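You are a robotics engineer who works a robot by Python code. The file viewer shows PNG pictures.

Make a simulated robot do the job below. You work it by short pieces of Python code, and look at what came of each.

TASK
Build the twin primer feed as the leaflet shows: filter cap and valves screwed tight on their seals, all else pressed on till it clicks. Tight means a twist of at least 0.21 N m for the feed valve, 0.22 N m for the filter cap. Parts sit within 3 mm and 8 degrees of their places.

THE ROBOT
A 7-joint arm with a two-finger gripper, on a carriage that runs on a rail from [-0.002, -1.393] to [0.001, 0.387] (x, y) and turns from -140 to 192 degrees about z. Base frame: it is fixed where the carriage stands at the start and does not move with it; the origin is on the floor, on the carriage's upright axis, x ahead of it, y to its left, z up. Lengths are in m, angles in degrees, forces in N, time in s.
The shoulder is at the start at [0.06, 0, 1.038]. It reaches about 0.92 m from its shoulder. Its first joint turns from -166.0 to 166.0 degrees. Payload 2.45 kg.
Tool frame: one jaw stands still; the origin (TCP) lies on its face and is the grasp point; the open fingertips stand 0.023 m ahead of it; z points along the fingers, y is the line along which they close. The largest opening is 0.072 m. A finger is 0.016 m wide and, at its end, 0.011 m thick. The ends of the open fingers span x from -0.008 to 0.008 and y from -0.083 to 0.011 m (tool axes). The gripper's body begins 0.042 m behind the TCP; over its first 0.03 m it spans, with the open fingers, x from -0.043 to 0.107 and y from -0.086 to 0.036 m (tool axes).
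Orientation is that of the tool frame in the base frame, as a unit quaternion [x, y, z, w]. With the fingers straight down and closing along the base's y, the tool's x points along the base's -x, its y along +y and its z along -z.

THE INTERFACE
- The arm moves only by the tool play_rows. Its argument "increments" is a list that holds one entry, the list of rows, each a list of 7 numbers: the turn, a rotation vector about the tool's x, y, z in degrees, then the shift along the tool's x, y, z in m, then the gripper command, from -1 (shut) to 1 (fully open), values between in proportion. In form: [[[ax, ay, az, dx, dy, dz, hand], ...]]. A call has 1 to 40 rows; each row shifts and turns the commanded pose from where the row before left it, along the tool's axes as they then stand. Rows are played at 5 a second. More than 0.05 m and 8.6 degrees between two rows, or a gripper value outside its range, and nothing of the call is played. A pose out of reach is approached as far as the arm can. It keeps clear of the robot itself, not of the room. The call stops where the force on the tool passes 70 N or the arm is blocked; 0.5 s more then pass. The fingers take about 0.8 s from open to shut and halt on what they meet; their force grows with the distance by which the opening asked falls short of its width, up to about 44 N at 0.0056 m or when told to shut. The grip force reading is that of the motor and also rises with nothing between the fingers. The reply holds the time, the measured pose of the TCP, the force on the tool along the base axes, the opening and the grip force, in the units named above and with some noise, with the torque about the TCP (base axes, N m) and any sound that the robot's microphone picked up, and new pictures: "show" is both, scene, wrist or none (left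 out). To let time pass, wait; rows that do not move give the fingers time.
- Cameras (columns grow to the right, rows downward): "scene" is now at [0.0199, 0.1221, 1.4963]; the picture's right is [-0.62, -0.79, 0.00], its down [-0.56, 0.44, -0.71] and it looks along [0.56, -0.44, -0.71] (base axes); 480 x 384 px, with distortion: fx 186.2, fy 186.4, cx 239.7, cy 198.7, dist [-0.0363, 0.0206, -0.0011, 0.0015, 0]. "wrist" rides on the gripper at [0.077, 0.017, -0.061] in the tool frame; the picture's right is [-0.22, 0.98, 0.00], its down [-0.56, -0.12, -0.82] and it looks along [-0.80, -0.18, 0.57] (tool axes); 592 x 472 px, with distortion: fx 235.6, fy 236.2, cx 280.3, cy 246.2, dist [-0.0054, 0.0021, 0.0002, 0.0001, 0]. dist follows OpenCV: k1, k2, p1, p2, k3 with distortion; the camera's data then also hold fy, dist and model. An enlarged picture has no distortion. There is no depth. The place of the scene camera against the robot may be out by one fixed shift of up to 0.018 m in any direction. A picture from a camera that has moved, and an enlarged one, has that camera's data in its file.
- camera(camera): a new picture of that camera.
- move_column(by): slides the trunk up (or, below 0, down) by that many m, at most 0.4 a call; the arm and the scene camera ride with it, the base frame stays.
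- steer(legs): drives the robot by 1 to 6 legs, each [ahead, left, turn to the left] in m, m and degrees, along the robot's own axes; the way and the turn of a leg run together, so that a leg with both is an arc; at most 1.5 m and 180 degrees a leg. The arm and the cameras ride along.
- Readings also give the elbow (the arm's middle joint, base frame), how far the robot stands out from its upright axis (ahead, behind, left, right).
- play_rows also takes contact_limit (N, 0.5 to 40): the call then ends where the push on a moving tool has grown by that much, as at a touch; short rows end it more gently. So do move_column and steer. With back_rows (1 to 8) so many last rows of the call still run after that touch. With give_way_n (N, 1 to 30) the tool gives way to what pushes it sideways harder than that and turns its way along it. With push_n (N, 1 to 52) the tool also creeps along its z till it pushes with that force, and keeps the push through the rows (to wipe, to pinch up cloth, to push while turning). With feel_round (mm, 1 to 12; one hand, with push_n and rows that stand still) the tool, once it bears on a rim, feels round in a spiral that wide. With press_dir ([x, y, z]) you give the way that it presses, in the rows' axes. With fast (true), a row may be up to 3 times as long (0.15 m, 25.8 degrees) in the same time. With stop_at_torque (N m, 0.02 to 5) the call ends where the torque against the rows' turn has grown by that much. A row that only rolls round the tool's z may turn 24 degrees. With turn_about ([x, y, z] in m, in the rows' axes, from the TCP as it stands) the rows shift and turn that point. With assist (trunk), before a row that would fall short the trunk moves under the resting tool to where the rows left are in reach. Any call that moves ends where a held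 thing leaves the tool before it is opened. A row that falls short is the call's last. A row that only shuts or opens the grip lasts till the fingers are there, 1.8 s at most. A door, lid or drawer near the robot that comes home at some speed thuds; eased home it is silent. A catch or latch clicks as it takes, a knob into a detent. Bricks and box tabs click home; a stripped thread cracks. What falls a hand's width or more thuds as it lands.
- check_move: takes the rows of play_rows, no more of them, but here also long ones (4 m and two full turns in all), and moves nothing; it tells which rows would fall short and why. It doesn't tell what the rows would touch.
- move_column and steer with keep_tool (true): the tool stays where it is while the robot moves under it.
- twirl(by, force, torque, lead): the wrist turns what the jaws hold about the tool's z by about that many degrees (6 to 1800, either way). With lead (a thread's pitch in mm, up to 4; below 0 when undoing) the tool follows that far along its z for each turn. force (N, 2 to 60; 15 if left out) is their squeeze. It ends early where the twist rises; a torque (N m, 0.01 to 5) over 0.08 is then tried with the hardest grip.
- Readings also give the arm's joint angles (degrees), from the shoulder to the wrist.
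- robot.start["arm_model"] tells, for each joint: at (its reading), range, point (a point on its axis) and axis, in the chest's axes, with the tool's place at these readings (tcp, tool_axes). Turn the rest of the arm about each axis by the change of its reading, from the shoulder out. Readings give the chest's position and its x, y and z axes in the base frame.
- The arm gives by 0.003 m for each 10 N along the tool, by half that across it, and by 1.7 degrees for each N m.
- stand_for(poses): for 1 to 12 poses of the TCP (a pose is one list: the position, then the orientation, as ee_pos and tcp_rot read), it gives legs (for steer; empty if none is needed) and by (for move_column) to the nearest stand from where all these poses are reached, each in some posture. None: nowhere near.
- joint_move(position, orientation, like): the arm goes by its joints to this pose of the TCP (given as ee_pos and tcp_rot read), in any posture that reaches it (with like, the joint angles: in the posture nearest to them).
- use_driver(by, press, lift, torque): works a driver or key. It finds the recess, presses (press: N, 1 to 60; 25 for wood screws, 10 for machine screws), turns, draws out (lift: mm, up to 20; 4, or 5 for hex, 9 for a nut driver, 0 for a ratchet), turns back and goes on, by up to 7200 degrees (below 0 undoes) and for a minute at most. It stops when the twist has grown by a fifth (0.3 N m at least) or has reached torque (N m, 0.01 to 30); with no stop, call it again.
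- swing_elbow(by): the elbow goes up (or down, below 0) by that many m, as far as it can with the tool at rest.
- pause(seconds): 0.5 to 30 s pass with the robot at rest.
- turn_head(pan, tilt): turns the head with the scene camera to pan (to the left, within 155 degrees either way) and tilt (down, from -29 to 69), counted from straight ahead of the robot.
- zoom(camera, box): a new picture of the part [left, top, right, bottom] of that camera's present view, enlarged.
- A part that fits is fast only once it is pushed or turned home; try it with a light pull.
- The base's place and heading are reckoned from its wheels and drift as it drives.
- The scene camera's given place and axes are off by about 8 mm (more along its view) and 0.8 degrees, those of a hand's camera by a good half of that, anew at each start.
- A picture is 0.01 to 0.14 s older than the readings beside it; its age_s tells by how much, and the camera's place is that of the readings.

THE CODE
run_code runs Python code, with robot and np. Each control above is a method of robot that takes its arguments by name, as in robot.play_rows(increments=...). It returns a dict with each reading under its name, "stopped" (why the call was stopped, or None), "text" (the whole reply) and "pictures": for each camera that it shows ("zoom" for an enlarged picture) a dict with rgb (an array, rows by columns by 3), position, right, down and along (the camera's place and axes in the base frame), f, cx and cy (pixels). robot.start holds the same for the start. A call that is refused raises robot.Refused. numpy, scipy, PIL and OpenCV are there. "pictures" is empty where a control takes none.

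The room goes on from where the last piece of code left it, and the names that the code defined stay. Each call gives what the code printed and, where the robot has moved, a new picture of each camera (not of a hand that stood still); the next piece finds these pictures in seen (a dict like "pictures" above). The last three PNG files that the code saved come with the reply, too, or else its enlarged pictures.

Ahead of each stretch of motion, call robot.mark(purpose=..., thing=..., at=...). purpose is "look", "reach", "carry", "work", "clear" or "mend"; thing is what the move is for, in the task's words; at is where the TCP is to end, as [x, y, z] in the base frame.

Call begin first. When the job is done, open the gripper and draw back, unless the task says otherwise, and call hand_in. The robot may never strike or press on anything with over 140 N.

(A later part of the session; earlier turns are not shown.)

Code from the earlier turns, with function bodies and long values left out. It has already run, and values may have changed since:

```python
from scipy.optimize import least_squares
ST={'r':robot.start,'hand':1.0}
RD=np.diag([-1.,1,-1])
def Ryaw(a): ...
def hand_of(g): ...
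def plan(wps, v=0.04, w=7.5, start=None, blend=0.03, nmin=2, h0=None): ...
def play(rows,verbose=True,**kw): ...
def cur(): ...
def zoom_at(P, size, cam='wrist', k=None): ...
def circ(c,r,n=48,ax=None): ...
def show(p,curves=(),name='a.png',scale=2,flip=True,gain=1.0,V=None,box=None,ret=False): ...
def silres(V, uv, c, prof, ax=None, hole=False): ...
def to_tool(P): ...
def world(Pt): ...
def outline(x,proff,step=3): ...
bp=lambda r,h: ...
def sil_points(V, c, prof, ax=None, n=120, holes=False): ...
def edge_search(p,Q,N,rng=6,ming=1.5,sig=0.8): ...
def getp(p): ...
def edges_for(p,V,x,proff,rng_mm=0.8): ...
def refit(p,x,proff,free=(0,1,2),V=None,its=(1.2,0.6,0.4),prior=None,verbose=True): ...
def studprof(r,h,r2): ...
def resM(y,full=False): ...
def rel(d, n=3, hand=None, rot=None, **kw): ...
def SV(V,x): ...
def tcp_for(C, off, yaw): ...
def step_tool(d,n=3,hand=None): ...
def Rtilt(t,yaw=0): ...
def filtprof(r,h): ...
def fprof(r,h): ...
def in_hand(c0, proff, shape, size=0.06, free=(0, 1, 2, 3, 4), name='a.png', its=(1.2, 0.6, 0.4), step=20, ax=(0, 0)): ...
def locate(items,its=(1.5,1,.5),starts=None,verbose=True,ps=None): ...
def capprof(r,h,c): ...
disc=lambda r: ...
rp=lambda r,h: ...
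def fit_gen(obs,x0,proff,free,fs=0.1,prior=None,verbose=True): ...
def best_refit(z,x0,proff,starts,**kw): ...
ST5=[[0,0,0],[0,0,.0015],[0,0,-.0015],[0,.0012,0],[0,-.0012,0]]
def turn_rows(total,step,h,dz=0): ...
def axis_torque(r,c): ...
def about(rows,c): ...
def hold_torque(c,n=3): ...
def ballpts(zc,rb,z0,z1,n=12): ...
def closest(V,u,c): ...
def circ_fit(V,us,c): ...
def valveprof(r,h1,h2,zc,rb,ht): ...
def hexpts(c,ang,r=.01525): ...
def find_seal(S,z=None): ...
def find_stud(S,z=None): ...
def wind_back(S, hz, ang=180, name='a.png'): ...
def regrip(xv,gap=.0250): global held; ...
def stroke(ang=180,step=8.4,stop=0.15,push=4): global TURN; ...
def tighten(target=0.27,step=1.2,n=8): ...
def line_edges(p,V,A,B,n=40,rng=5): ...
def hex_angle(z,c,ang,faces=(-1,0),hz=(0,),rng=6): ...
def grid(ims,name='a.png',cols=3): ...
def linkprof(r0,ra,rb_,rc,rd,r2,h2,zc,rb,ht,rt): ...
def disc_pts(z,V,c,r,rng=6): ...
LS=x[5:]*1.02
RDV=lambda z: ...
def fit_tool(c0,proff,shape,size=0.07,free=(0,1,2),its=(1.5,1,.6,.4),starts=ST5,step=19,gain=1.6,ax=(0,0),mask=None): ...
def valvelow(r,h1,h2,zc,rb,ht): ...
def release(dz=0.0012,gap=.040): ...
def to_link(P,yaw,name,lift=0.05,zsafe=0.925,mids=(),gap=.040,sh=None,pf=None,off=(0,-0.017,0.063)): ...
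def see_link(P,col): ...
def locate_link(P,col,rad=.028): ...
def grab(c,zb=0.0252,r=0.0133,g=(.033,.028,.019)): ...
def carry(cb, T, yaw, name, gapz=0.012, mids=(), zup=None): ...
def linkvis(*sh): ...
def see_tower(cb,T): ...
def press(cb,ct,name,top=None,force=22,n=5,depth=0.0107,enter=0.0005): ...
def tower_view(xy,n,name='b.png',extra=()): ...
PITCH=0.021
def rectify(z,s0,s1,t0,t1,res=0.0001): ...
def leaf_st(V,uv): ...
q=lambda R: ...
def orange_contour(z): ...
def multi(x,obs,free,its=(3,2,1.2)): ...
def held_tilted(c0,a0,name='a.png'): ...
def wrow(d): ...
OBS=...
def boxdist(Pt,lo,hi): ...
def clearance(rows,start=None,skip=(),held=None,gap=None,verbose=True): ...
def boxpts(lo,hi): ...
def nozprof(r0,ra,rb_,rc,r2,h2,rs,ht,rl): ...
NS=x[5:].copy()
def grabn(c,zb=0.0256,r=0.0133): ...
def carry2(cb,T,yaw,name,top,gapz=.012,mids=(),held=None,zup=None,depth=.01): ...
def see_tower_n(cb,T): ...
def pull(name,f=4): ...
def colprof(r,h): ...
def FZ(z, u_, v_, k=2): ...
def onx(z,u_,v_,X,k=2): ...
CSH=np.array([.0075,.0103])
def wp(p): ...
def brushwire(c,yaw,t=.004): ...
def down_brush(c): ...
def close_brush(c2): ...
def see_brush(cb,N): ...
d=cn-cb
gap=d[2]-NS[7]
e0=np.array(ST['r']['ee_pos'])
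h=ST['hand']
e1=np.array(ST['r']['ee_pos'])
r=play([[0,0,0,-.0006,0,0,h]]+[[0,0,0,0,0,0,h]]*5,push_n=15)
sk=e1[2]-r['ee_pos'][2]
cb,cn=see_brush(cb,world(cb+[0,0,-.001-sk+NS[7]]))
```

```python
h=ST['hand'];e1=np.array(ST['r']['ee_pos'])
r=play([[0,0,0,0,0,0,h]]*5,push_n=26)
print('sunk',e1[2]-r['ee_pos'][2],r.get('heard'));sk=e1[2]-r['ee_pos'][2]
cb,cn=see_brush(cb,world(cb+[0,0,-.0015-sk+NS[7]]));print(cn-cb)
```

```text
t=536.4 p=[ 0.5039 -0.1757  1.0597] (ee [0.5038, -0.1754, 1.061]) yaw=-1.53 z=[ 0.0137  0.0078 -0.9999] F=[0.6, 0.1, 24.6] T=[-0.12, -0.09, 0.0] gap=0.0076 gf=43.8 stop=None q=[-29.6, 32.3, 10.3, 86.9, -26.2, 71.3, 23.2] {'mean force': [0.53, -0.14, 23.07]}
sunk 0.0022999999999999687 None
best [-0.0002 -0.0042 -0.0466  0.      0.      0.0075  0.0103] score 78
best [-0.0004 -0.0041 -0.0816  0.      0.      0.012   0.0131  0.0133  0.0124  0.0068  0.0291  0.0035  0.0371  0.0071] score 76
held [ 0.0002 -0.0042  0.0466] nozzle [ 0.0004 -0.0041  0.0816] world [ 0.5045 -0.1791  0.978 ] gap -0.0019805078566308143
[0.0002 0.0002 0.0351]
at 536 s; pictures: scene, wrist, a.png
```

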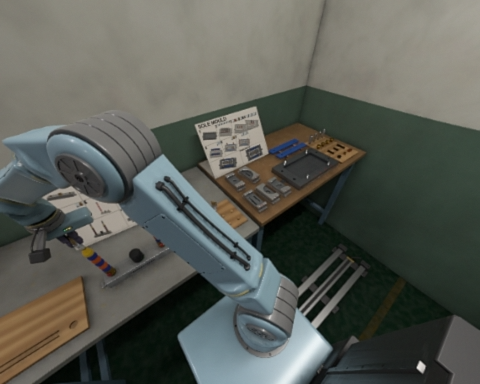

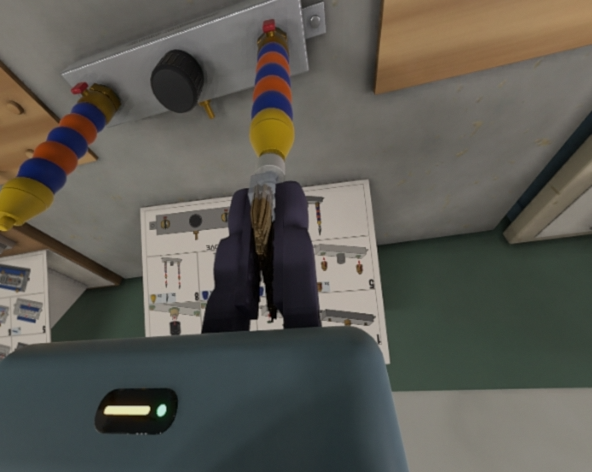

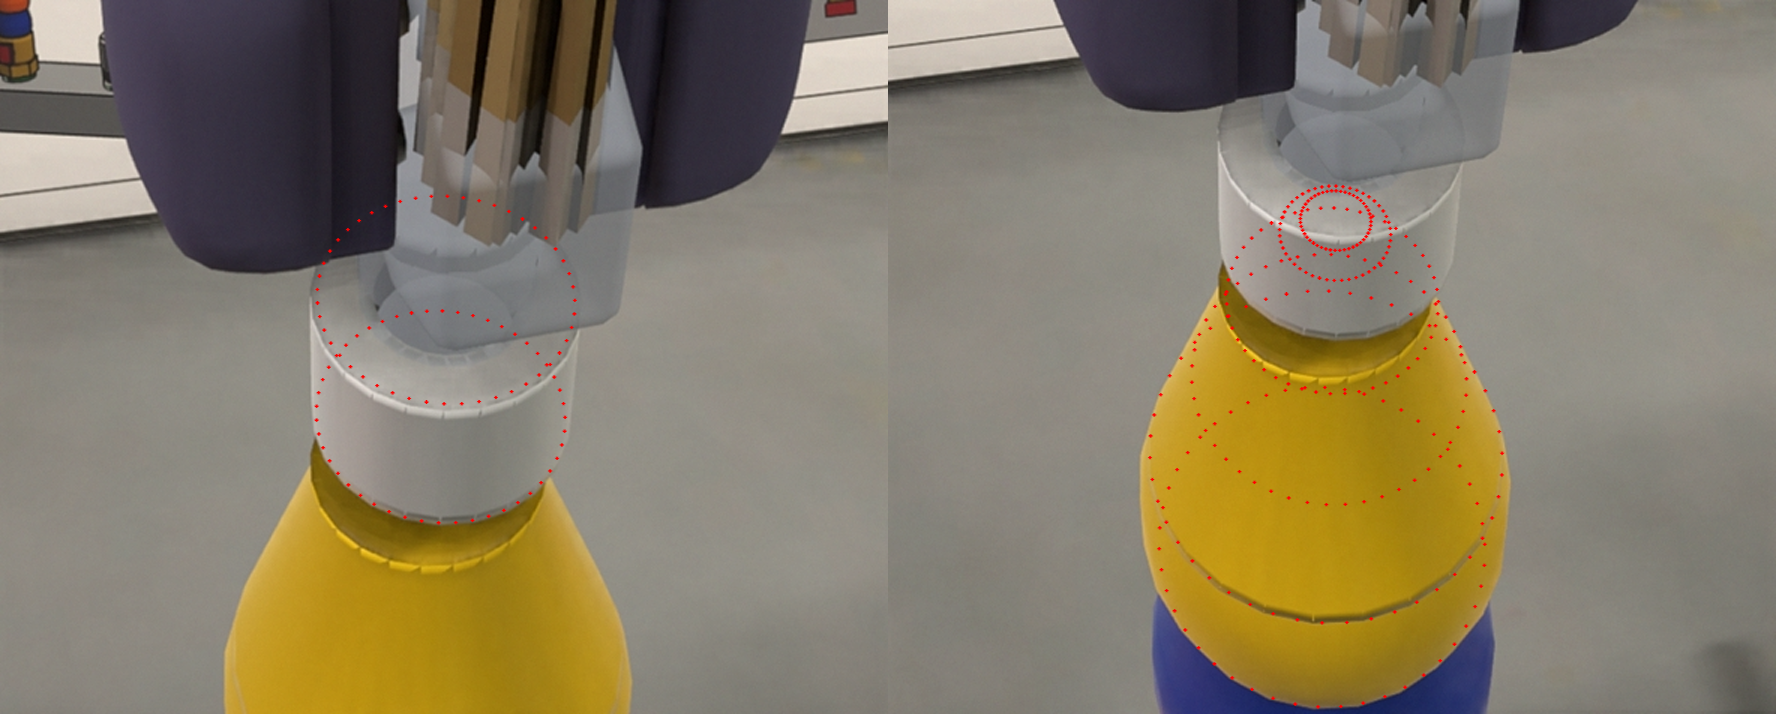

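```python
def tower_fit(xy,ks=(1,3,4),noz=True):
    out=[]
    for k in ks:
        P=np.r_[xy,.8745+k*PITCH];z=zoom_at(P+[0,0,.012],.06)
        low=lambda *sh:linkprof(*sh)[:14]
        x=best_refit(z,np.r_[P,0,0,LS],low,ST5[:1]+ST5[3:]+[[.0015,0,0],[-.0015,0,0]],free=(0,1),its=(1.2,.6,.3));out.append(x[:3])
    return np.array(out)
print(tower_fit([.5035,-.179],ks=(0,2,4)))
cn_,xn,i2=fit_tool(cn,nozprof,NS,size=.06,its=(.8,.5,.3),step=12,free=(0,1,2,3,4),starts=ST5[:3]);print(np.degrees(xn[3:5]))
h=ST['hand']
robot.mark(purpose='mend',thing='centre the left brush tip on its spigot',at=list(map(float,cur()[0])))
r=play([[0,0,0,0,0,-.004,h],[0,0,0,0,0,-.004,h],[0,0,0,-.0006,0,-.0022,h],[0,0,0,-.0008,0,0,h]])
print(tower_fit([.5035,-.179],ks=(0,2,4)))
cb,cn=see_brush(cb,world(cb+[0,0,NS[7]]));print(cn-cb)
```

```text
best [ 0.5032 -0.1793  0.8745  0.      0.      0.0122  0.0131  0.0133  0.0128  0.0113  0.0115  0.0203  0.0243  0.0094  0.031   0.0061] score 56
best [ 0.504  -0.1794  0.9165  0.      0.      0.0122  0.0131  0.0133  0.0128  0.0113  0.0115  0.0203  0.0243  0.0094  0.031   0.0061] score 57
best [ 0.5036 -0.1791  0.9585  0.      0.      0.0122  0.0131  0.0133  0.0128  0.0113  0.0115  0.0203  0.0243  0.0094  0.031   0.0061] score 59
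[[ 0.5032 -0.1793  0.8745]
 [ 0.504  -0.1794  0.9165]
 [ 0.5036 -0.1791  0.9585]]
best [-0.0006 -0.0041 -0.0816  0.0358  0.0111  0.012   0.0131  0.0133  0.0124  0.0068  0.0291  0.0035  0.0371  0.0071] score 78
[2.052  0.6362]
t=537.5 p=[ 0.5048 -0.1752  1.0612] (ee [0.5039, -0.1752, 1.0626]) yaw=-1.57 z=[-0.0008  0.0029 -1.    ] F=[0.3, -1.1, 5.2] T=[-0.02, 0.03, 0.02] gap=0.0076 gf=43.4 stop=None q=[-29.5, 32.4, 10.4, 86.4, -26.2, 72.5, 22.5] {}
best [ 0.5032 -0.179   0.8745  0.      0.      0.0122  0.0131  0.0133  0.0128  0.0113  0.0115  0.0203  0.0243  0.0094  0.031   0.0061] score 58
best [ 0.5035 -0.179   0.9165  0.      0.      0.0122  0.0131  0.0133  0.0128  0.0113  0.0115  0.0203  0.0243  0.0094  0.031   0.0061] score 58
best [ 0.5041 -0.1789  0.9585  0.      0.      0.0122  0.0131  0.0133  0.0128  0.0113  0.0115  0.0203  0.0243  0.0094  0.031   0.0061] score 64
[[ 0.5032 -0.179   0.8745]
 [ 0.5035 -0.179   0.9165]
 [ 0.5041 -0.1789  0.9585]]
best [-0.0001 -0.0043 -0.0468  0.      0.      0.0075  0.0103] score 78
best [ 0.     -0.0038 -0.082   0.      0.      0.012   0.0131  0.0133  0.0124  0.0068  0.0291  0.0035  0.0371  0.0071] score 76
held [ 0.0001 -0.0043  0.0468] nozzle [-0.     -0.0038  0.082 ] world [ 0.5046 -0.1788  0.9791] gap -0.0017850523918418668
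[-0.0002  0.0004  0.0353]
at 537 s; pictures: scene, wrist, a.png
```

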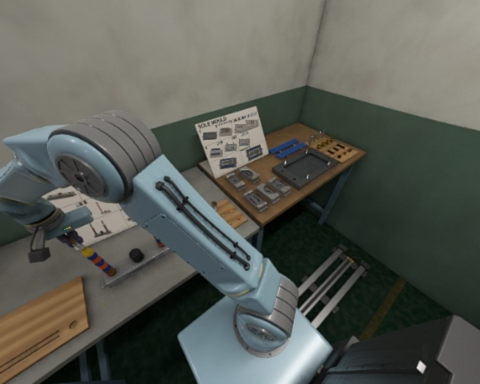

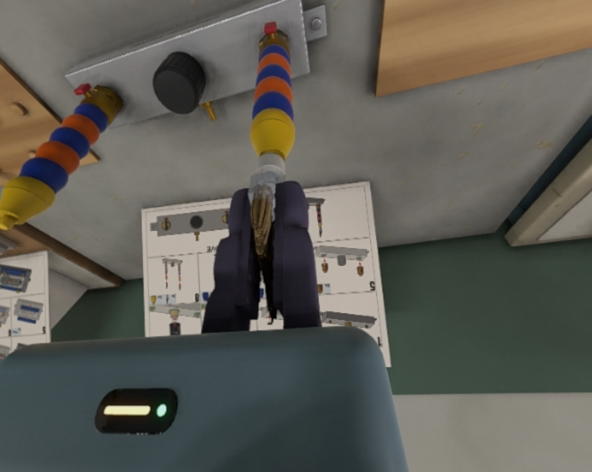

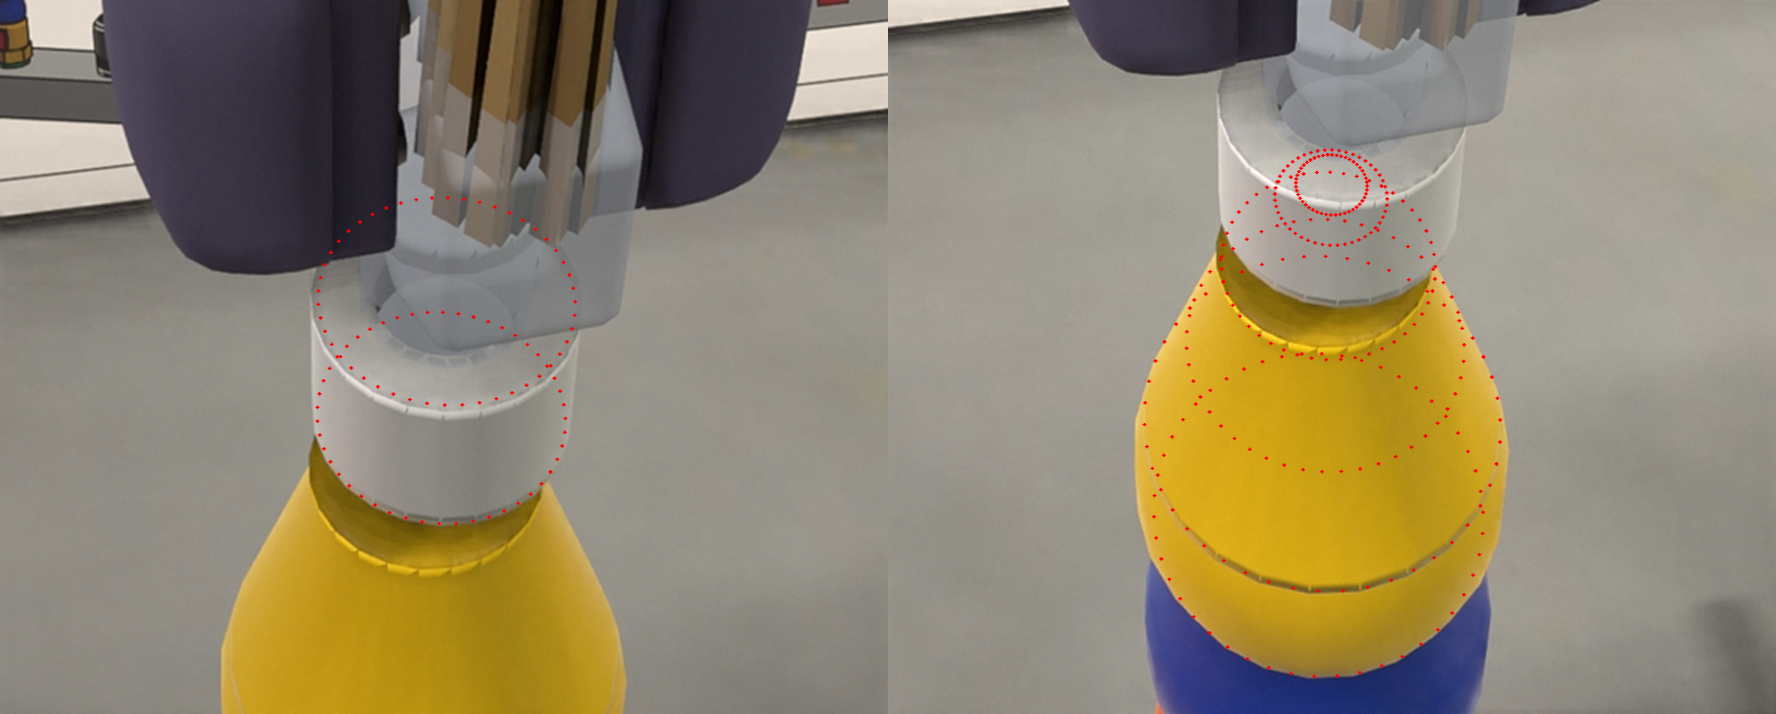

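```python
h=ST['hand']
zA=zoom_at(world([0,-.004,.058]),.05)
r=play([[0,0,0,0,0,-.0025,h],[0,0,0,0,0,-.0015,h]])
def noz_fit2(c0,name=None):
    # outline plus the lip's and the groove's front edges
    z=zoom_at(world(np.array(c0)-[0,0,.02]),.055);V=RDV(z);x=np.r_[RD@np.array(c0),0,0,NS]
    for rg in (1.2,.7,.4):
        e=edges_for(z,V,x,nozprof,rg);qc=V.proj(x[:3]+[0,0,.026])[0];e=e[e[:,1]<qc[1]]
        el=disc_pts(z,V,x[:3]+[0,0,.0281],.0070,rng=8*rg+3);el=el[el[:,1]<V.proj(x[:3]+[0,0,.0281])[0][1]-25]
        f=lambda y:np.r_[silres(V,e,y,nozprof(*NS))*1000,silres(V,el,y+[0,0,.0281],disc(.0070))*1000]
        s=least_squares(f,x[:3],loss='soft_l1',f_scale=.1,x_scale=.001);x[:3]=s.x
    im=show(z,[circ(x[:3],NS[0]),circ(x[:3]+[0,0,.0116],.0124),circ(x[:3]+[0,0,.0281],.007),circ(x[:3]+[0,0,NS[7]],.0023)],V=V,ret=True,scale=1.5,gain=1.4)
    return RD@x[:3],im
cb,x_,i1=fit_tool(cb,colprof,CSH,size=.05,step=13,gain=1.5,starts=ST5[:3],its=(.8,.5,.3))
cn,i2=noz_fit2([0,-.004,.084]);print(cb,cn,cn-cb-[0,0,NS[7]]);grid([i1,i2],cols=2)
```

```text
t=538.3 p=[ 0.5053 -0.1744  1.063 ] (ee [0.5039, -0.1757, 1.0631]) yaw=-1.55 z=[-0.0006  0.0044 -1.    ] F=[0.0, 0.5, -1.1] T=[0.01, 0.04, 0.03] gap=0.0076 gf=43.8 stop=None q=[-29.5, 32.4, 10.3, 86.1, -26.4, 73.0, 22.3] {}
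best [-0.0002 -0.0042 -0.0466  0.      0.      0.0075  0.0103] score 77
[ 0.0002 -0.0042  0.0466] [ 0.0007 -0.0045  0.0833] [ 0.0005 -0.0003 -0.0003]
at 538 s; pictures: scene, wrist, a.png
```

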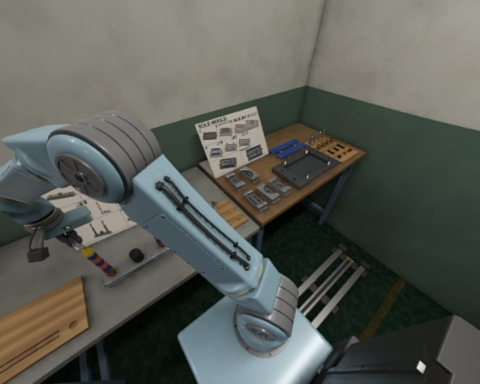

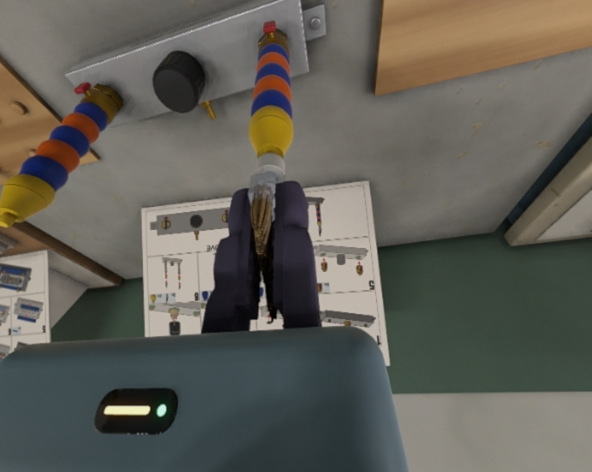

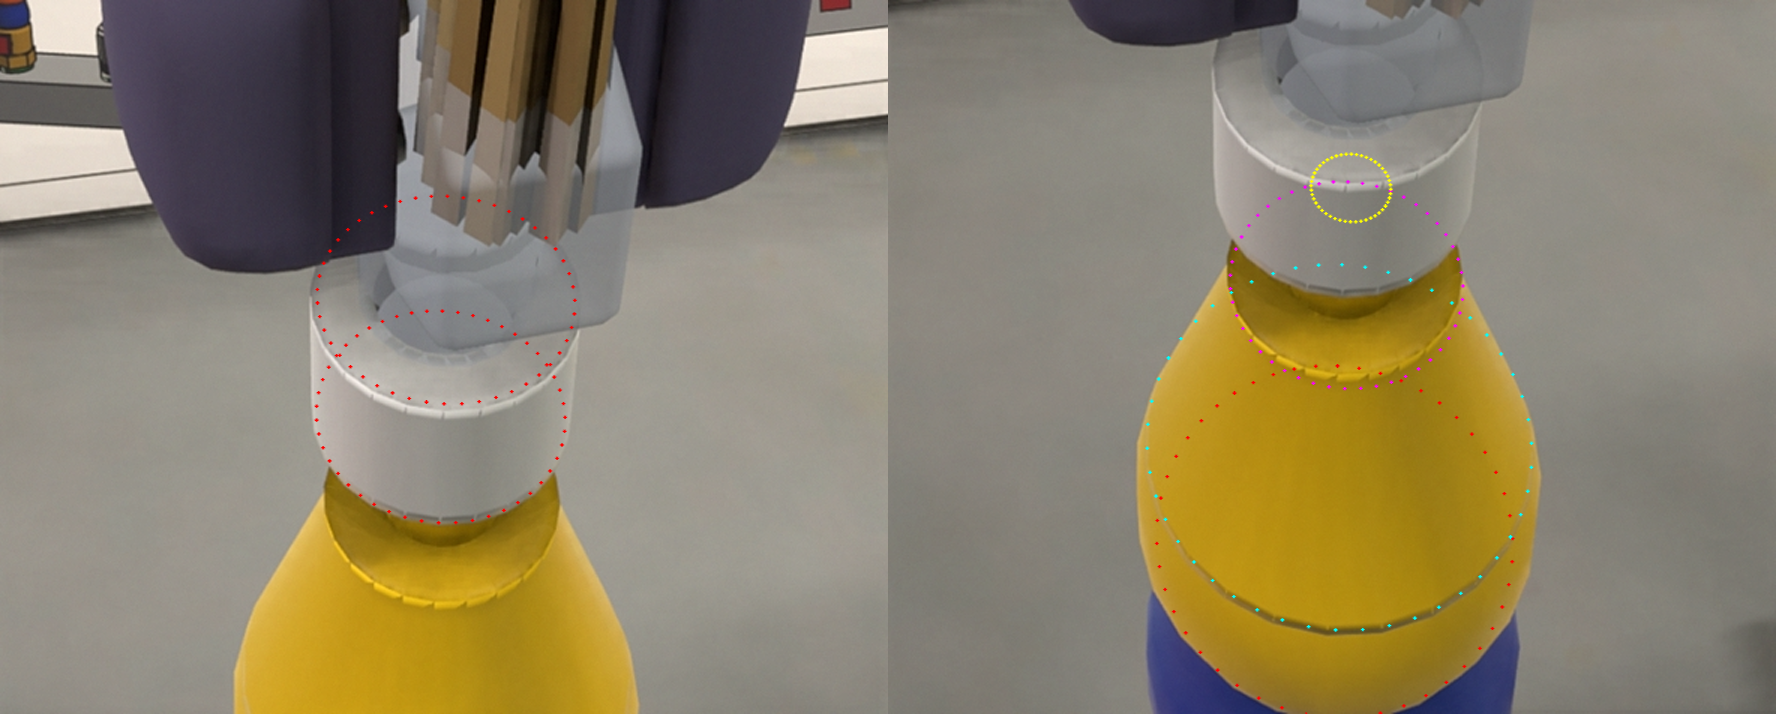

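```python
h=ST['hand'];e1=np.array(ST['r']['ee_pos'])
robot.mark(purpose='work',thing='press the left brush tip home',at=list(map(float,world([0,0,.009]))))
r=play([[0,0,0,-.0001,-.0004,.0015,h]]+[[0,0,0,0,0,.0025,h]]*4,contact_limit=5)
print('sunk',e1[2]-r['ee_pos'][2],r.get('heard'));sk=e1[2]-r['ee_pos'][2]
cn,i2=noz_fit2([0.0003,-.004,.0833-sk]);print(cb,cn,cn-cb-[0,0,NS[7]]);grid([i2])
```

```text
t=539.7 p=[ 0.5047 -0.1753  1.0588] (ee [0.5047, -0.1757, 1.0594]) yaw=-1.57 z=[-0.0008  0.0042 -1.    ] F=[0.3, 0.0, -3.0] T=[-0.01, 0.01, 0.02] gap=0.0076 gf=44.2 stop=stopped in row 5: the force on the tool changed by as much as was asked; the commanded pose now lies on the row's line, as far along as the tool got q=[-29.5, 32.6, 10.3, 86.6, -26.1, 72.1, 22.6] {'stopped in row 5': "the force on the tool changed by as much as was asked; the commanded pose now lies on the row's line, as far along as the tool got"}
sunk 0.0037000000000000366 None
[ 0.0002 -0.0042  0.0466] [ 0.0013 -0.0041  0.0784] [ 0.0011  0.0002 -0.0052]
at 540 s; pictures: scene, wrist, a.png
```

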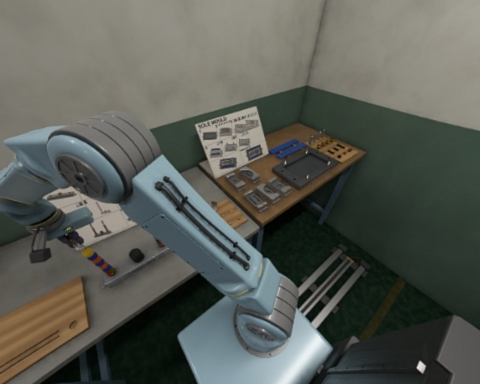

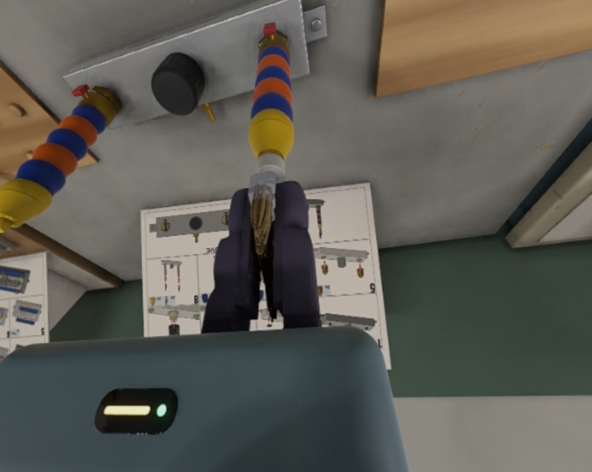

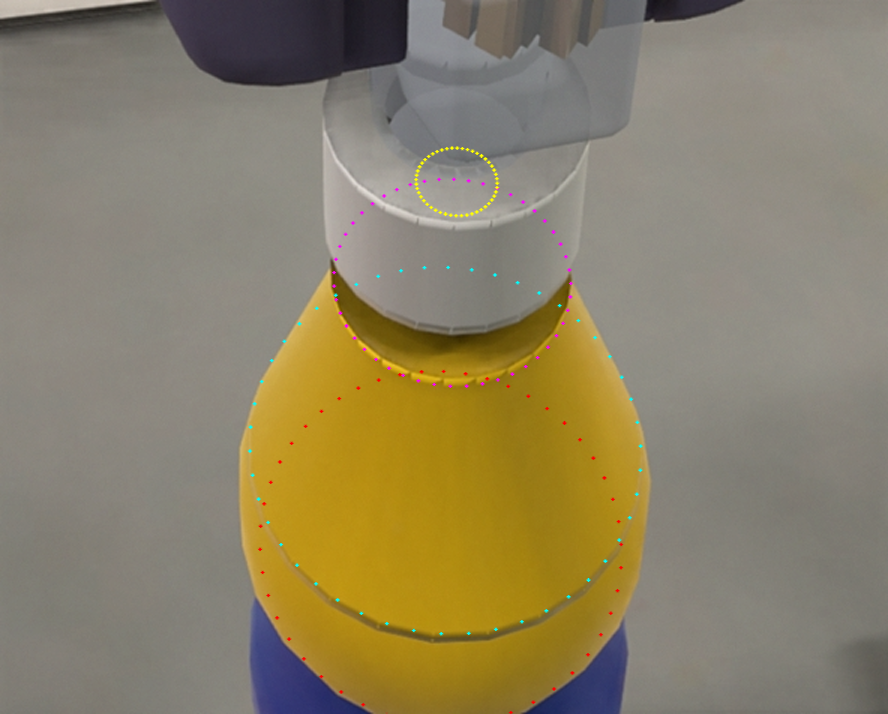

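```python
h=ST['hand'];e1=np.array(ST['r']['ee_pos'])
r=play([[0,0,0,0,0,0,h]]*6,push_n=22)
print('sunk',e1[2]-r['ee_pos'][2],r.get('heard'));sk=e1[2]-r['ee_pos'][2]
cn,i2=noz_fit2([0.0013,-.004,.0784-sk]);print(cb,cn,cn-cb-[0,0,NS[7]]);grid([i2])
```

```text
t=541.0 p=[ 0.5041 -0.1759  1.0532] (ee [0.504, -0.1753, 1.0532]) yaw=-1.54 z=[ 0.0061  0.0062 -1.    ] F=[-0.2, -0.8, 22.1] T=[-0.08, 0.04, 0.03] gap=0.0076 gf=43.5 stop=None q=[-29.5, 32.9, 10.2, 87.2, -25.8, 70.4, 23.3] {'mean force': [-0.19, 0.19, 13.52], 'heard': 'snap'}
sunk 0.006199999999999983 snap
[ 0.0002 -0.0042  0.0466] [ 0.0014 -0.004   0.0737] [ 0.0012  0.0002 -0.0099]
at 541 s; pictures: scene, wrist, a.png
```

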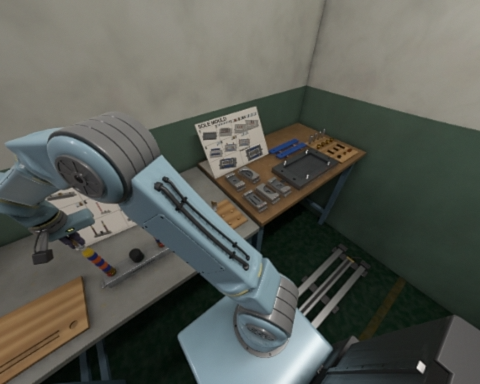

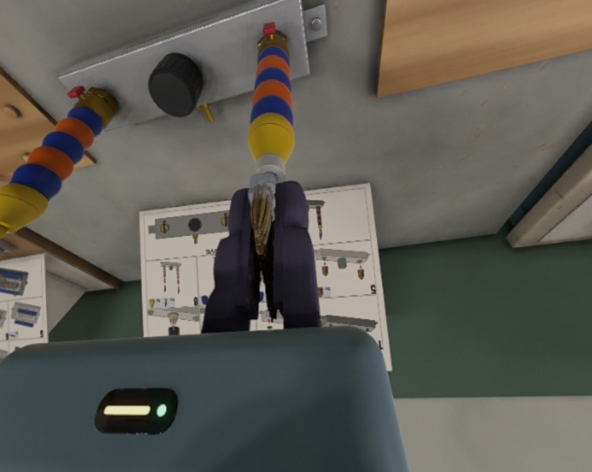

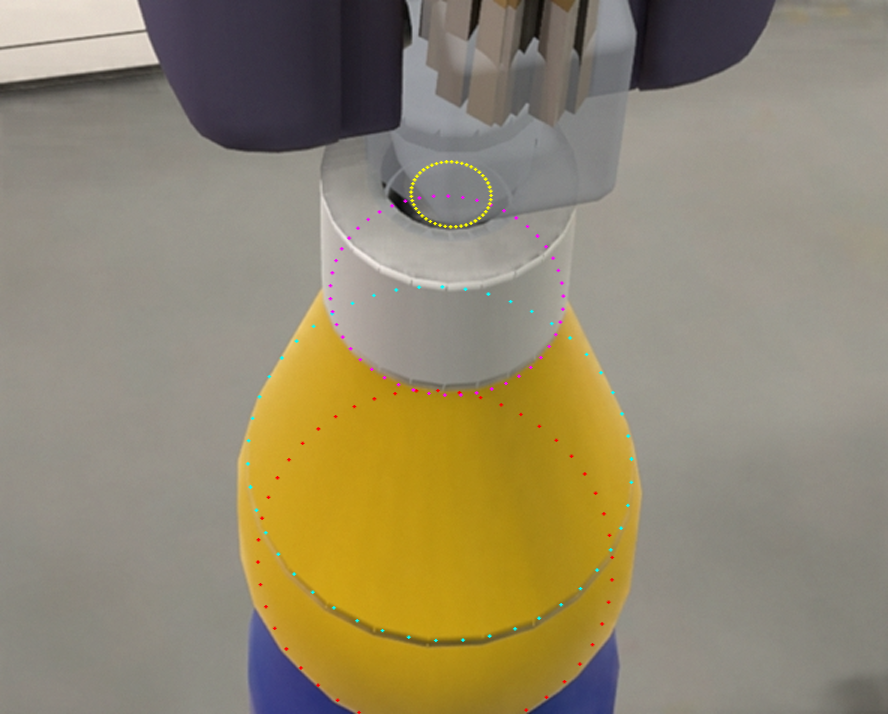

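```python
robot.mark(purpose='work',thing='light pull on the left brush tip',at=list(map(float,cur()[0])))
h=ST['hand'];z0=ST['r']['ee_pos'][2]
r=play([[0,0,0,0,0,-.005,h],[0,0,0,0,0,-.0045,h],[0,0,0,0,0,-.002,h],[0,0,0,0,0,0,h],[0,0,0,0,0,0,h]]);print('rise',r['ee_pos'][2]-z0)
cn,i2=noz_fit2([0.0013,-.004,.0745]);print(cn-cb-[0,0,NS[7]]);grid([i2])
```

```text
t=542.1 p=[ 0.5046 -0.1763  1.0538] (ee [0.5042, -0.1751, 1.0535]) yaw=-1.58 z=[-0.0011  0.0035 -1.    ] F=[-0.1, -0.5, -3.3] T=[0.02, 0.01, 0.01] gap=0.0076 gf=44.3 stop=None q=[-29.5, 32.9, 10.2, 87.1, -25.8, 71.2, 22.9] {'mean force': [-0.59, 0.21, -2.46]}
rise 0.000300000000000189
[ 0.001   0.0002 -0.0096]
at 542 s; pictures: scene, wrist, a.png
```

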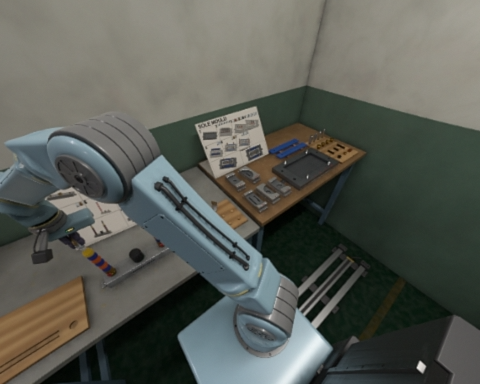

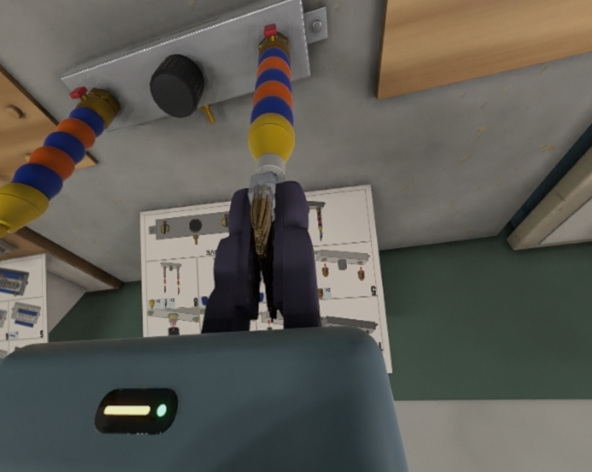

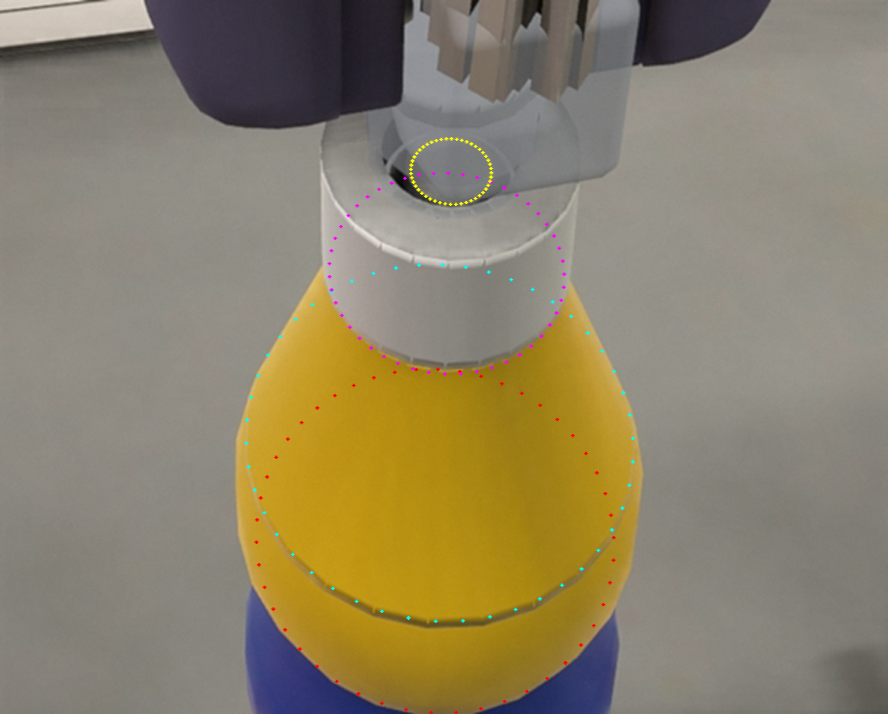

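```python
OBS['towerL'][3]=1.009;OBS['brushL']=[.5035,-.179,.0045,1.087]
p0,R0=cur();p1=p0+R0@[0,.005,0];yw=90;BR1=np.array([.5481,-.6485,.807]);H=tcp_for(BR1,(0,-.010,.108),yw)
def wp(p): return [(p+[0,0,.085],R0,hand_of(.022)),(np.r_[.525,-.42,1.075],Ryaw(45),None),(np.r_[H[:2],.97],Ryaw(yw),None),(H,None,None)]
rows=plan(wp(p1),blend=.025,start=(p1,R0),h0=hand_of(.022));print(len(rows));o=clearance(rows+step_tool([0,0,.062],4,hand_of(.022)),start=(p1,R0),skip=('brush1',))
ck=robot.check_move(increments=[rows+step_tool([0,0,.062],4)])['text'];print(ck);assert ck.startswith('every row')
robot.mark(purpose='clear',thing='the left brush tip',at=list(map(float,p1+[0,0,.085])))
play([[0,0,0,0,0.001,.001,hand_of(.014)],[0,0,0,0,0.004,0,hand_of(.022)]])
z=zoom_at(world([0,-.009,.01]),.12);ZF=[z]
show(z,brushwire(world([0.001,-.009,.0445]),0,.0044),name='b.png',scale=1.5,gain=1.3)
robot.mark(purpose='reach',thing='brush tip for the right tower',at=list(map(float,H-[0,0,.062])))
play(plan(wp(cur()[0]),blend=.025))
c,x,im=fit_tool(to_tool(BR1),colprof,CSH,size=.07,step=13,gain=1.3,starts=ST5+[[.0015,0,0],[-.0015,0,0]]);print(c,world(c))
z=zoom_at(BR1+[0,0,.045],.09)
grid([im,show(z,brushwire(world(c),90,.0044),ret=True,scale=1.5,gain=1.3)],cols=2)
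```

```text
19
clear: [('brushL', 'fixed', 0.0031, 0), ('brushL', 'moving', 0.0097, 0), ('brushL', 'body', 0.0164, 0), ('towerL', 'fixed', 0.0257, 0), ('towerL', 'moving', 0.0272, 0), ('brushL', 'wrist', 0.0298, 0), ('towerR', 'fixed', 0.0403, 8)]
every row is in reach
t=542.9 p=[ 0.5052 -0.1702  1.0527] (ee [0.5052, -0.1694, 1.0534]) yaw=-1.53 z=[-0.0029  0.0038 -1.    ] F=[-0.2, 0.2, -0.4] T=[0.0, -0.03, -0.03] gap=0.0215 gf=0.1 stop=None q=[-30.0, 33.5, 10.2, 86.1, -26.1, 71.6, 23.2] {}
t=547.2 p=[ 0.539  -0.6501  0.9194] (ee [0.5381, -0.6496, 0.9175]) yaw=89.81 z=[ 0.0061 -0.0018 -1.    ] F=[0.2, 0.2, -0.6] T=[0.0, 0.04, 0.0] gap=0.0215 gf=0.1 stop=None q=[30.0, 39.0, 18.0, 106.1, -29.8, 43.5, -102.2] {}
best [ 0.0016 -0.0086 -0.1115  0.      0.      0.0075  0.0103] score 75
[-0.0016 -0.0086  0.1115] [ 0.5483 -0.6486  0.8079]
at 547 s; pictures: scene, wrist, b.png, a.png
```

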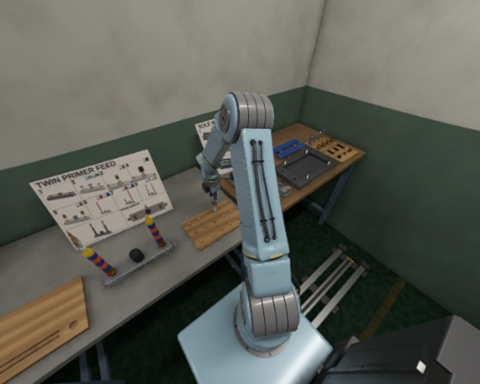

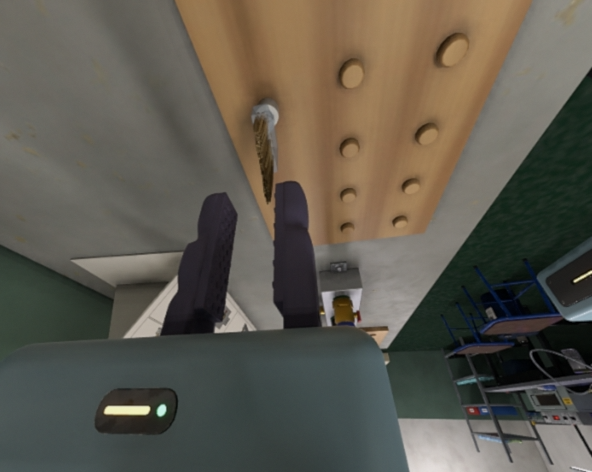

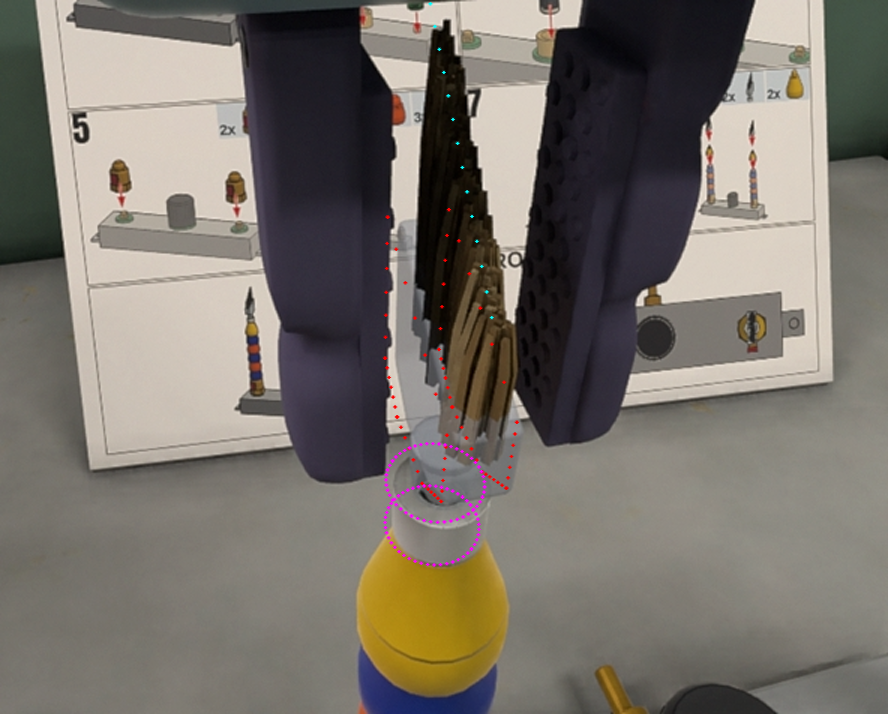

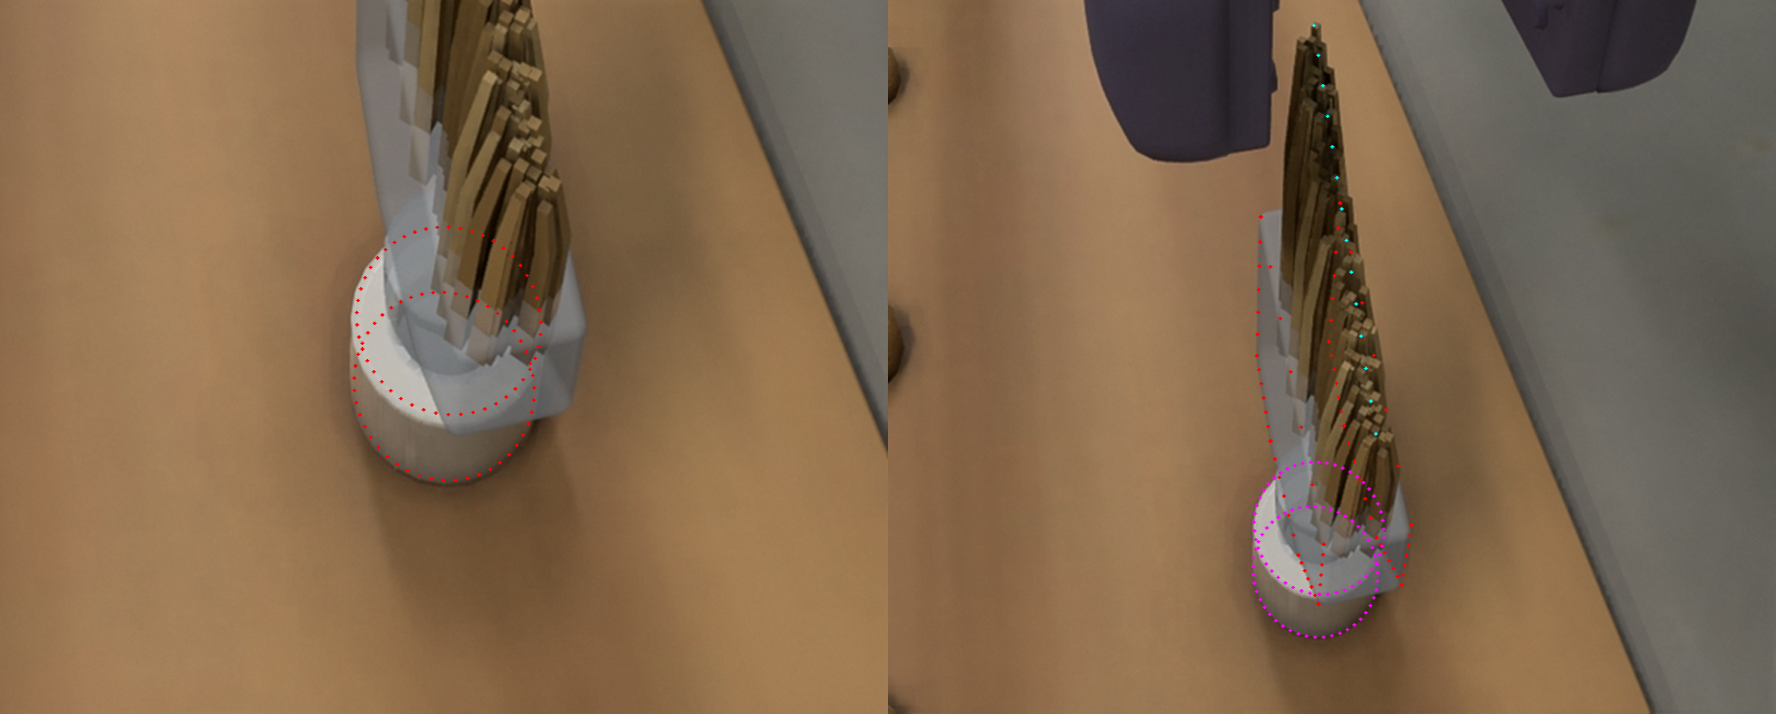

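```python
c2,im=down_brush(c+[0.0005,0,0])
assert abs(c2[0])<.003 and -.011<c2[1]<-.0055 and .043<c2[2]<.049
close_brush(c2)
cb,x,im=fit_tool([c2[0],-.004,c2[2]],colprof,CSH,size=.05,step=13,gain=1.5,starts=ST5);print(cb)
assert .0065<ST['r']['finger_gap']<.009
del OBS['brush1']
BIAS=np.array([.0011,.0002,-.0018])
NR=np.array([.5035,-.3695,.9795]);yw=-1.5
p0,R0=cur();H=tcp_for(NR+[0,0,NS[7]+.008],cb+BIAS,yw)
wps=[(p0+[0,0,.10],R0,None),(np.r_[.512,-.44,H[2]+.018],Ryaw(15),None),(H+[0,0,.016],Ryaw(yw),None),(H,None,None)]
rows=plan(wps,blend=.04);print(len(rows))
o=clearance(rows,held=(np.array([-.014,-.012,-.033]),np.array([.014,.003,cb[2]-.002])),gap=.0076);assert o[0][1][0]>.002
ck=robot.check_move(increments=[rows])['text'];print(ck);assert ck.startswith('every row')
robot.mark(purpose='carry',thing='brush tip onto the right nozzle',at=list(map(float,H-[0,0,.016])))
play(rows)
cb,cn=see_brush(cb,NR);cn2,i2=noz_fit2(cn);print(cn-cb-BIAS-[0,0,NS[7]],cn2-cb-BIAS-[0,0,NS[7]])
```

```text
t=548.9 p=[ 0.5392 -0.6486  0.8515] (ee [0.5399, -0.6487, 0.8519]) yaw=89.81 z=[ 0.0056 -0.0005 -1.    ] F=[-0.2, -0.4, 0.0] T=[0.0, 0.03, -0.03] gap=0.0215 gf=0.0 stop=None q=[27.6, 46.0, 14.9, 106.8, -30.6, 34.4, -96.7] {}
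best [ 0.0003 -0.0079 -0.0445  0.      0.      0.0075  0.0103] score 73
[-0.0003 -0.0079  0.0445]
t=550.0 p=[ 0.5414 -0.6477  0.8506] (ee [0.5427, -0.6481, 0.8514]) yaw=89.76 z=[ 0.0051 -0.0015 -1.    ] F=[0.5, -0.3, -0.3] T=[-0.01, 0.02, 0.0] gap=0.0078 gf=43.5 stop=None q=[27.6, 46.2, 15.0, 106.2, -30.7, 34.9, -96.9] {'mean force': [0.15, -0.41, 0.23]}
best [ 0.0012 -0.0042 -0.0449  0.      0.      0.0075  0.0103] score 71
[-0.0012 -0.0042  0.0449]
18
clear: [('towerR', 'held', 0.0032, 17), ('towerR', 'fixed', 0.0233, 17), ('towerR', 'moving', 0.0233, 17), ('towerR', 'body', 0.0881, 17), ('towerR', 'wrist', 0.1011, 17), ('brushL', 'body', 0.1483, 17), ('leaflet', 'body', 0.1485, 0)]
every row is in reach
t=554.0 p=[ 0.5053 -0.3667  1.0686] (ee [0.505, -0.3671, 1.0697]) yaw=-1.49 z=[-0.0089 -0.0021 -1.    ] F=[0.1, 0.8, -0.2] T=[0.02, 0.0, 0.0] gap=0.0078 gf=43.9 stop=None q=[-12.0, 21.0, 6.1, 104.4, -20.2, 64.8, 3.0] {}
best [ 0.0008 -0.0042 -0.0449  0.      0.      0.0075  0.0103] score 74
best [ 0.0007 -0.0023 -0.088   0.      0.      0.012   0.0131  0.0133  0.0124  0.0068  0.0291  0.0035  0.0371  0.0071] score 91
held [-0.0008 -0.0042  0.0449] nozzle [-0.0007 -0.0023  0.088 ] world [ 0.5052 -0.3692  0.9806] gap 0.005987378293487701
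[-0.001   0.0017  0.0078] [-0.001   0.0017  0.0077]
at 554 s; pictures: scene, wrist, a.png
```

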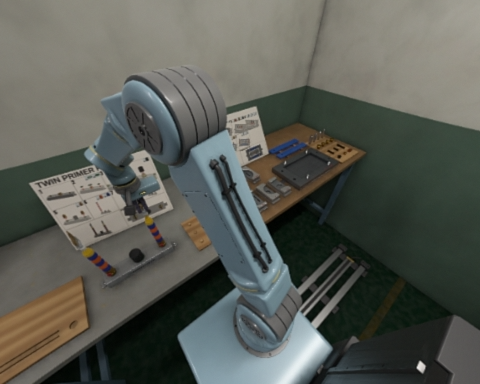

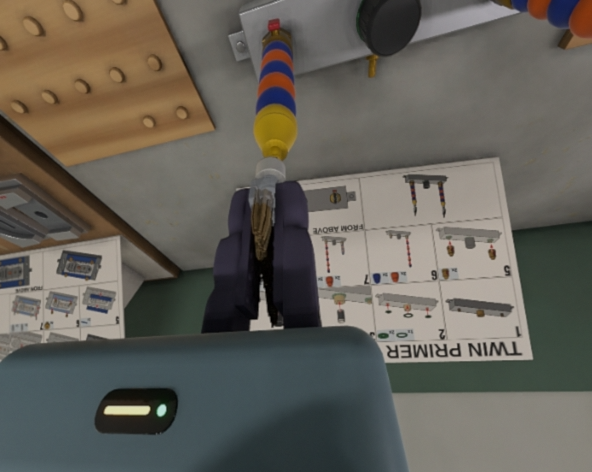

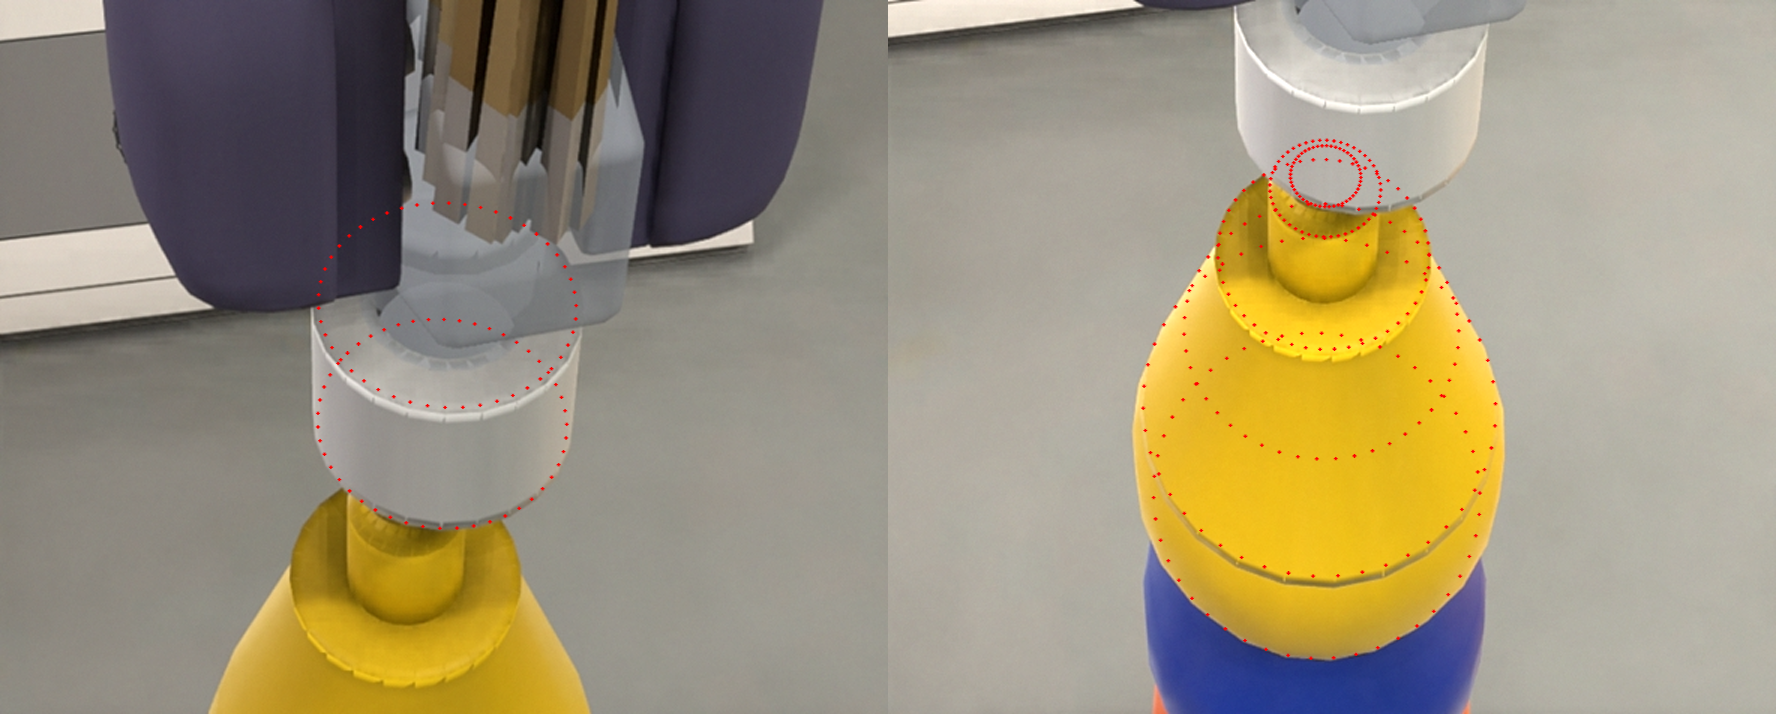

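```python
d=cn2-cb-BIAS-[0,0,NS[7]]
play(step_tool([d[0],d[1],d[2]-.002],3))
cb,x_,i1=fit_tool(cb,colprof,CSH,size=.05,step=13,gain=1.5,starts=ST5[:3],its=(.8,.5,.3))
cn,i2=noz_fit2(cb+BIAS+[0,0,NS[7]+.002]);d=cn-cb-BIAS-[0,0,NS[7]];print(cb,cn,d);grid([i1,i2],cols=2)
```

```text
t=554.9 p=[ 0.5053 -0.3646  1.0637] (ee [0.5054, -0.3632, 1.0634]) yaw=-1.47 z=[-0.0085 -0.0014 -1.    ] F=[0.4, -0.7, 0.6] T=[0.04, 0.02, 0.01] gap=0.0078 gf=43.9 stop=None q=[-12.4, 21.4, 6.2, 104.7, -20.0, 63.9, 3.7] {}
best [ 0.0009 -0.0042 -0.0452  0.      0.      0.0075  0.0103] score 80
[-0.0009 -0.0042  0.0452] [-0.0013 -0.0051  0.0827] [-0.0015 -0.001   0.0023]
at 555 s; pictures: scene, wrist, a.png
```

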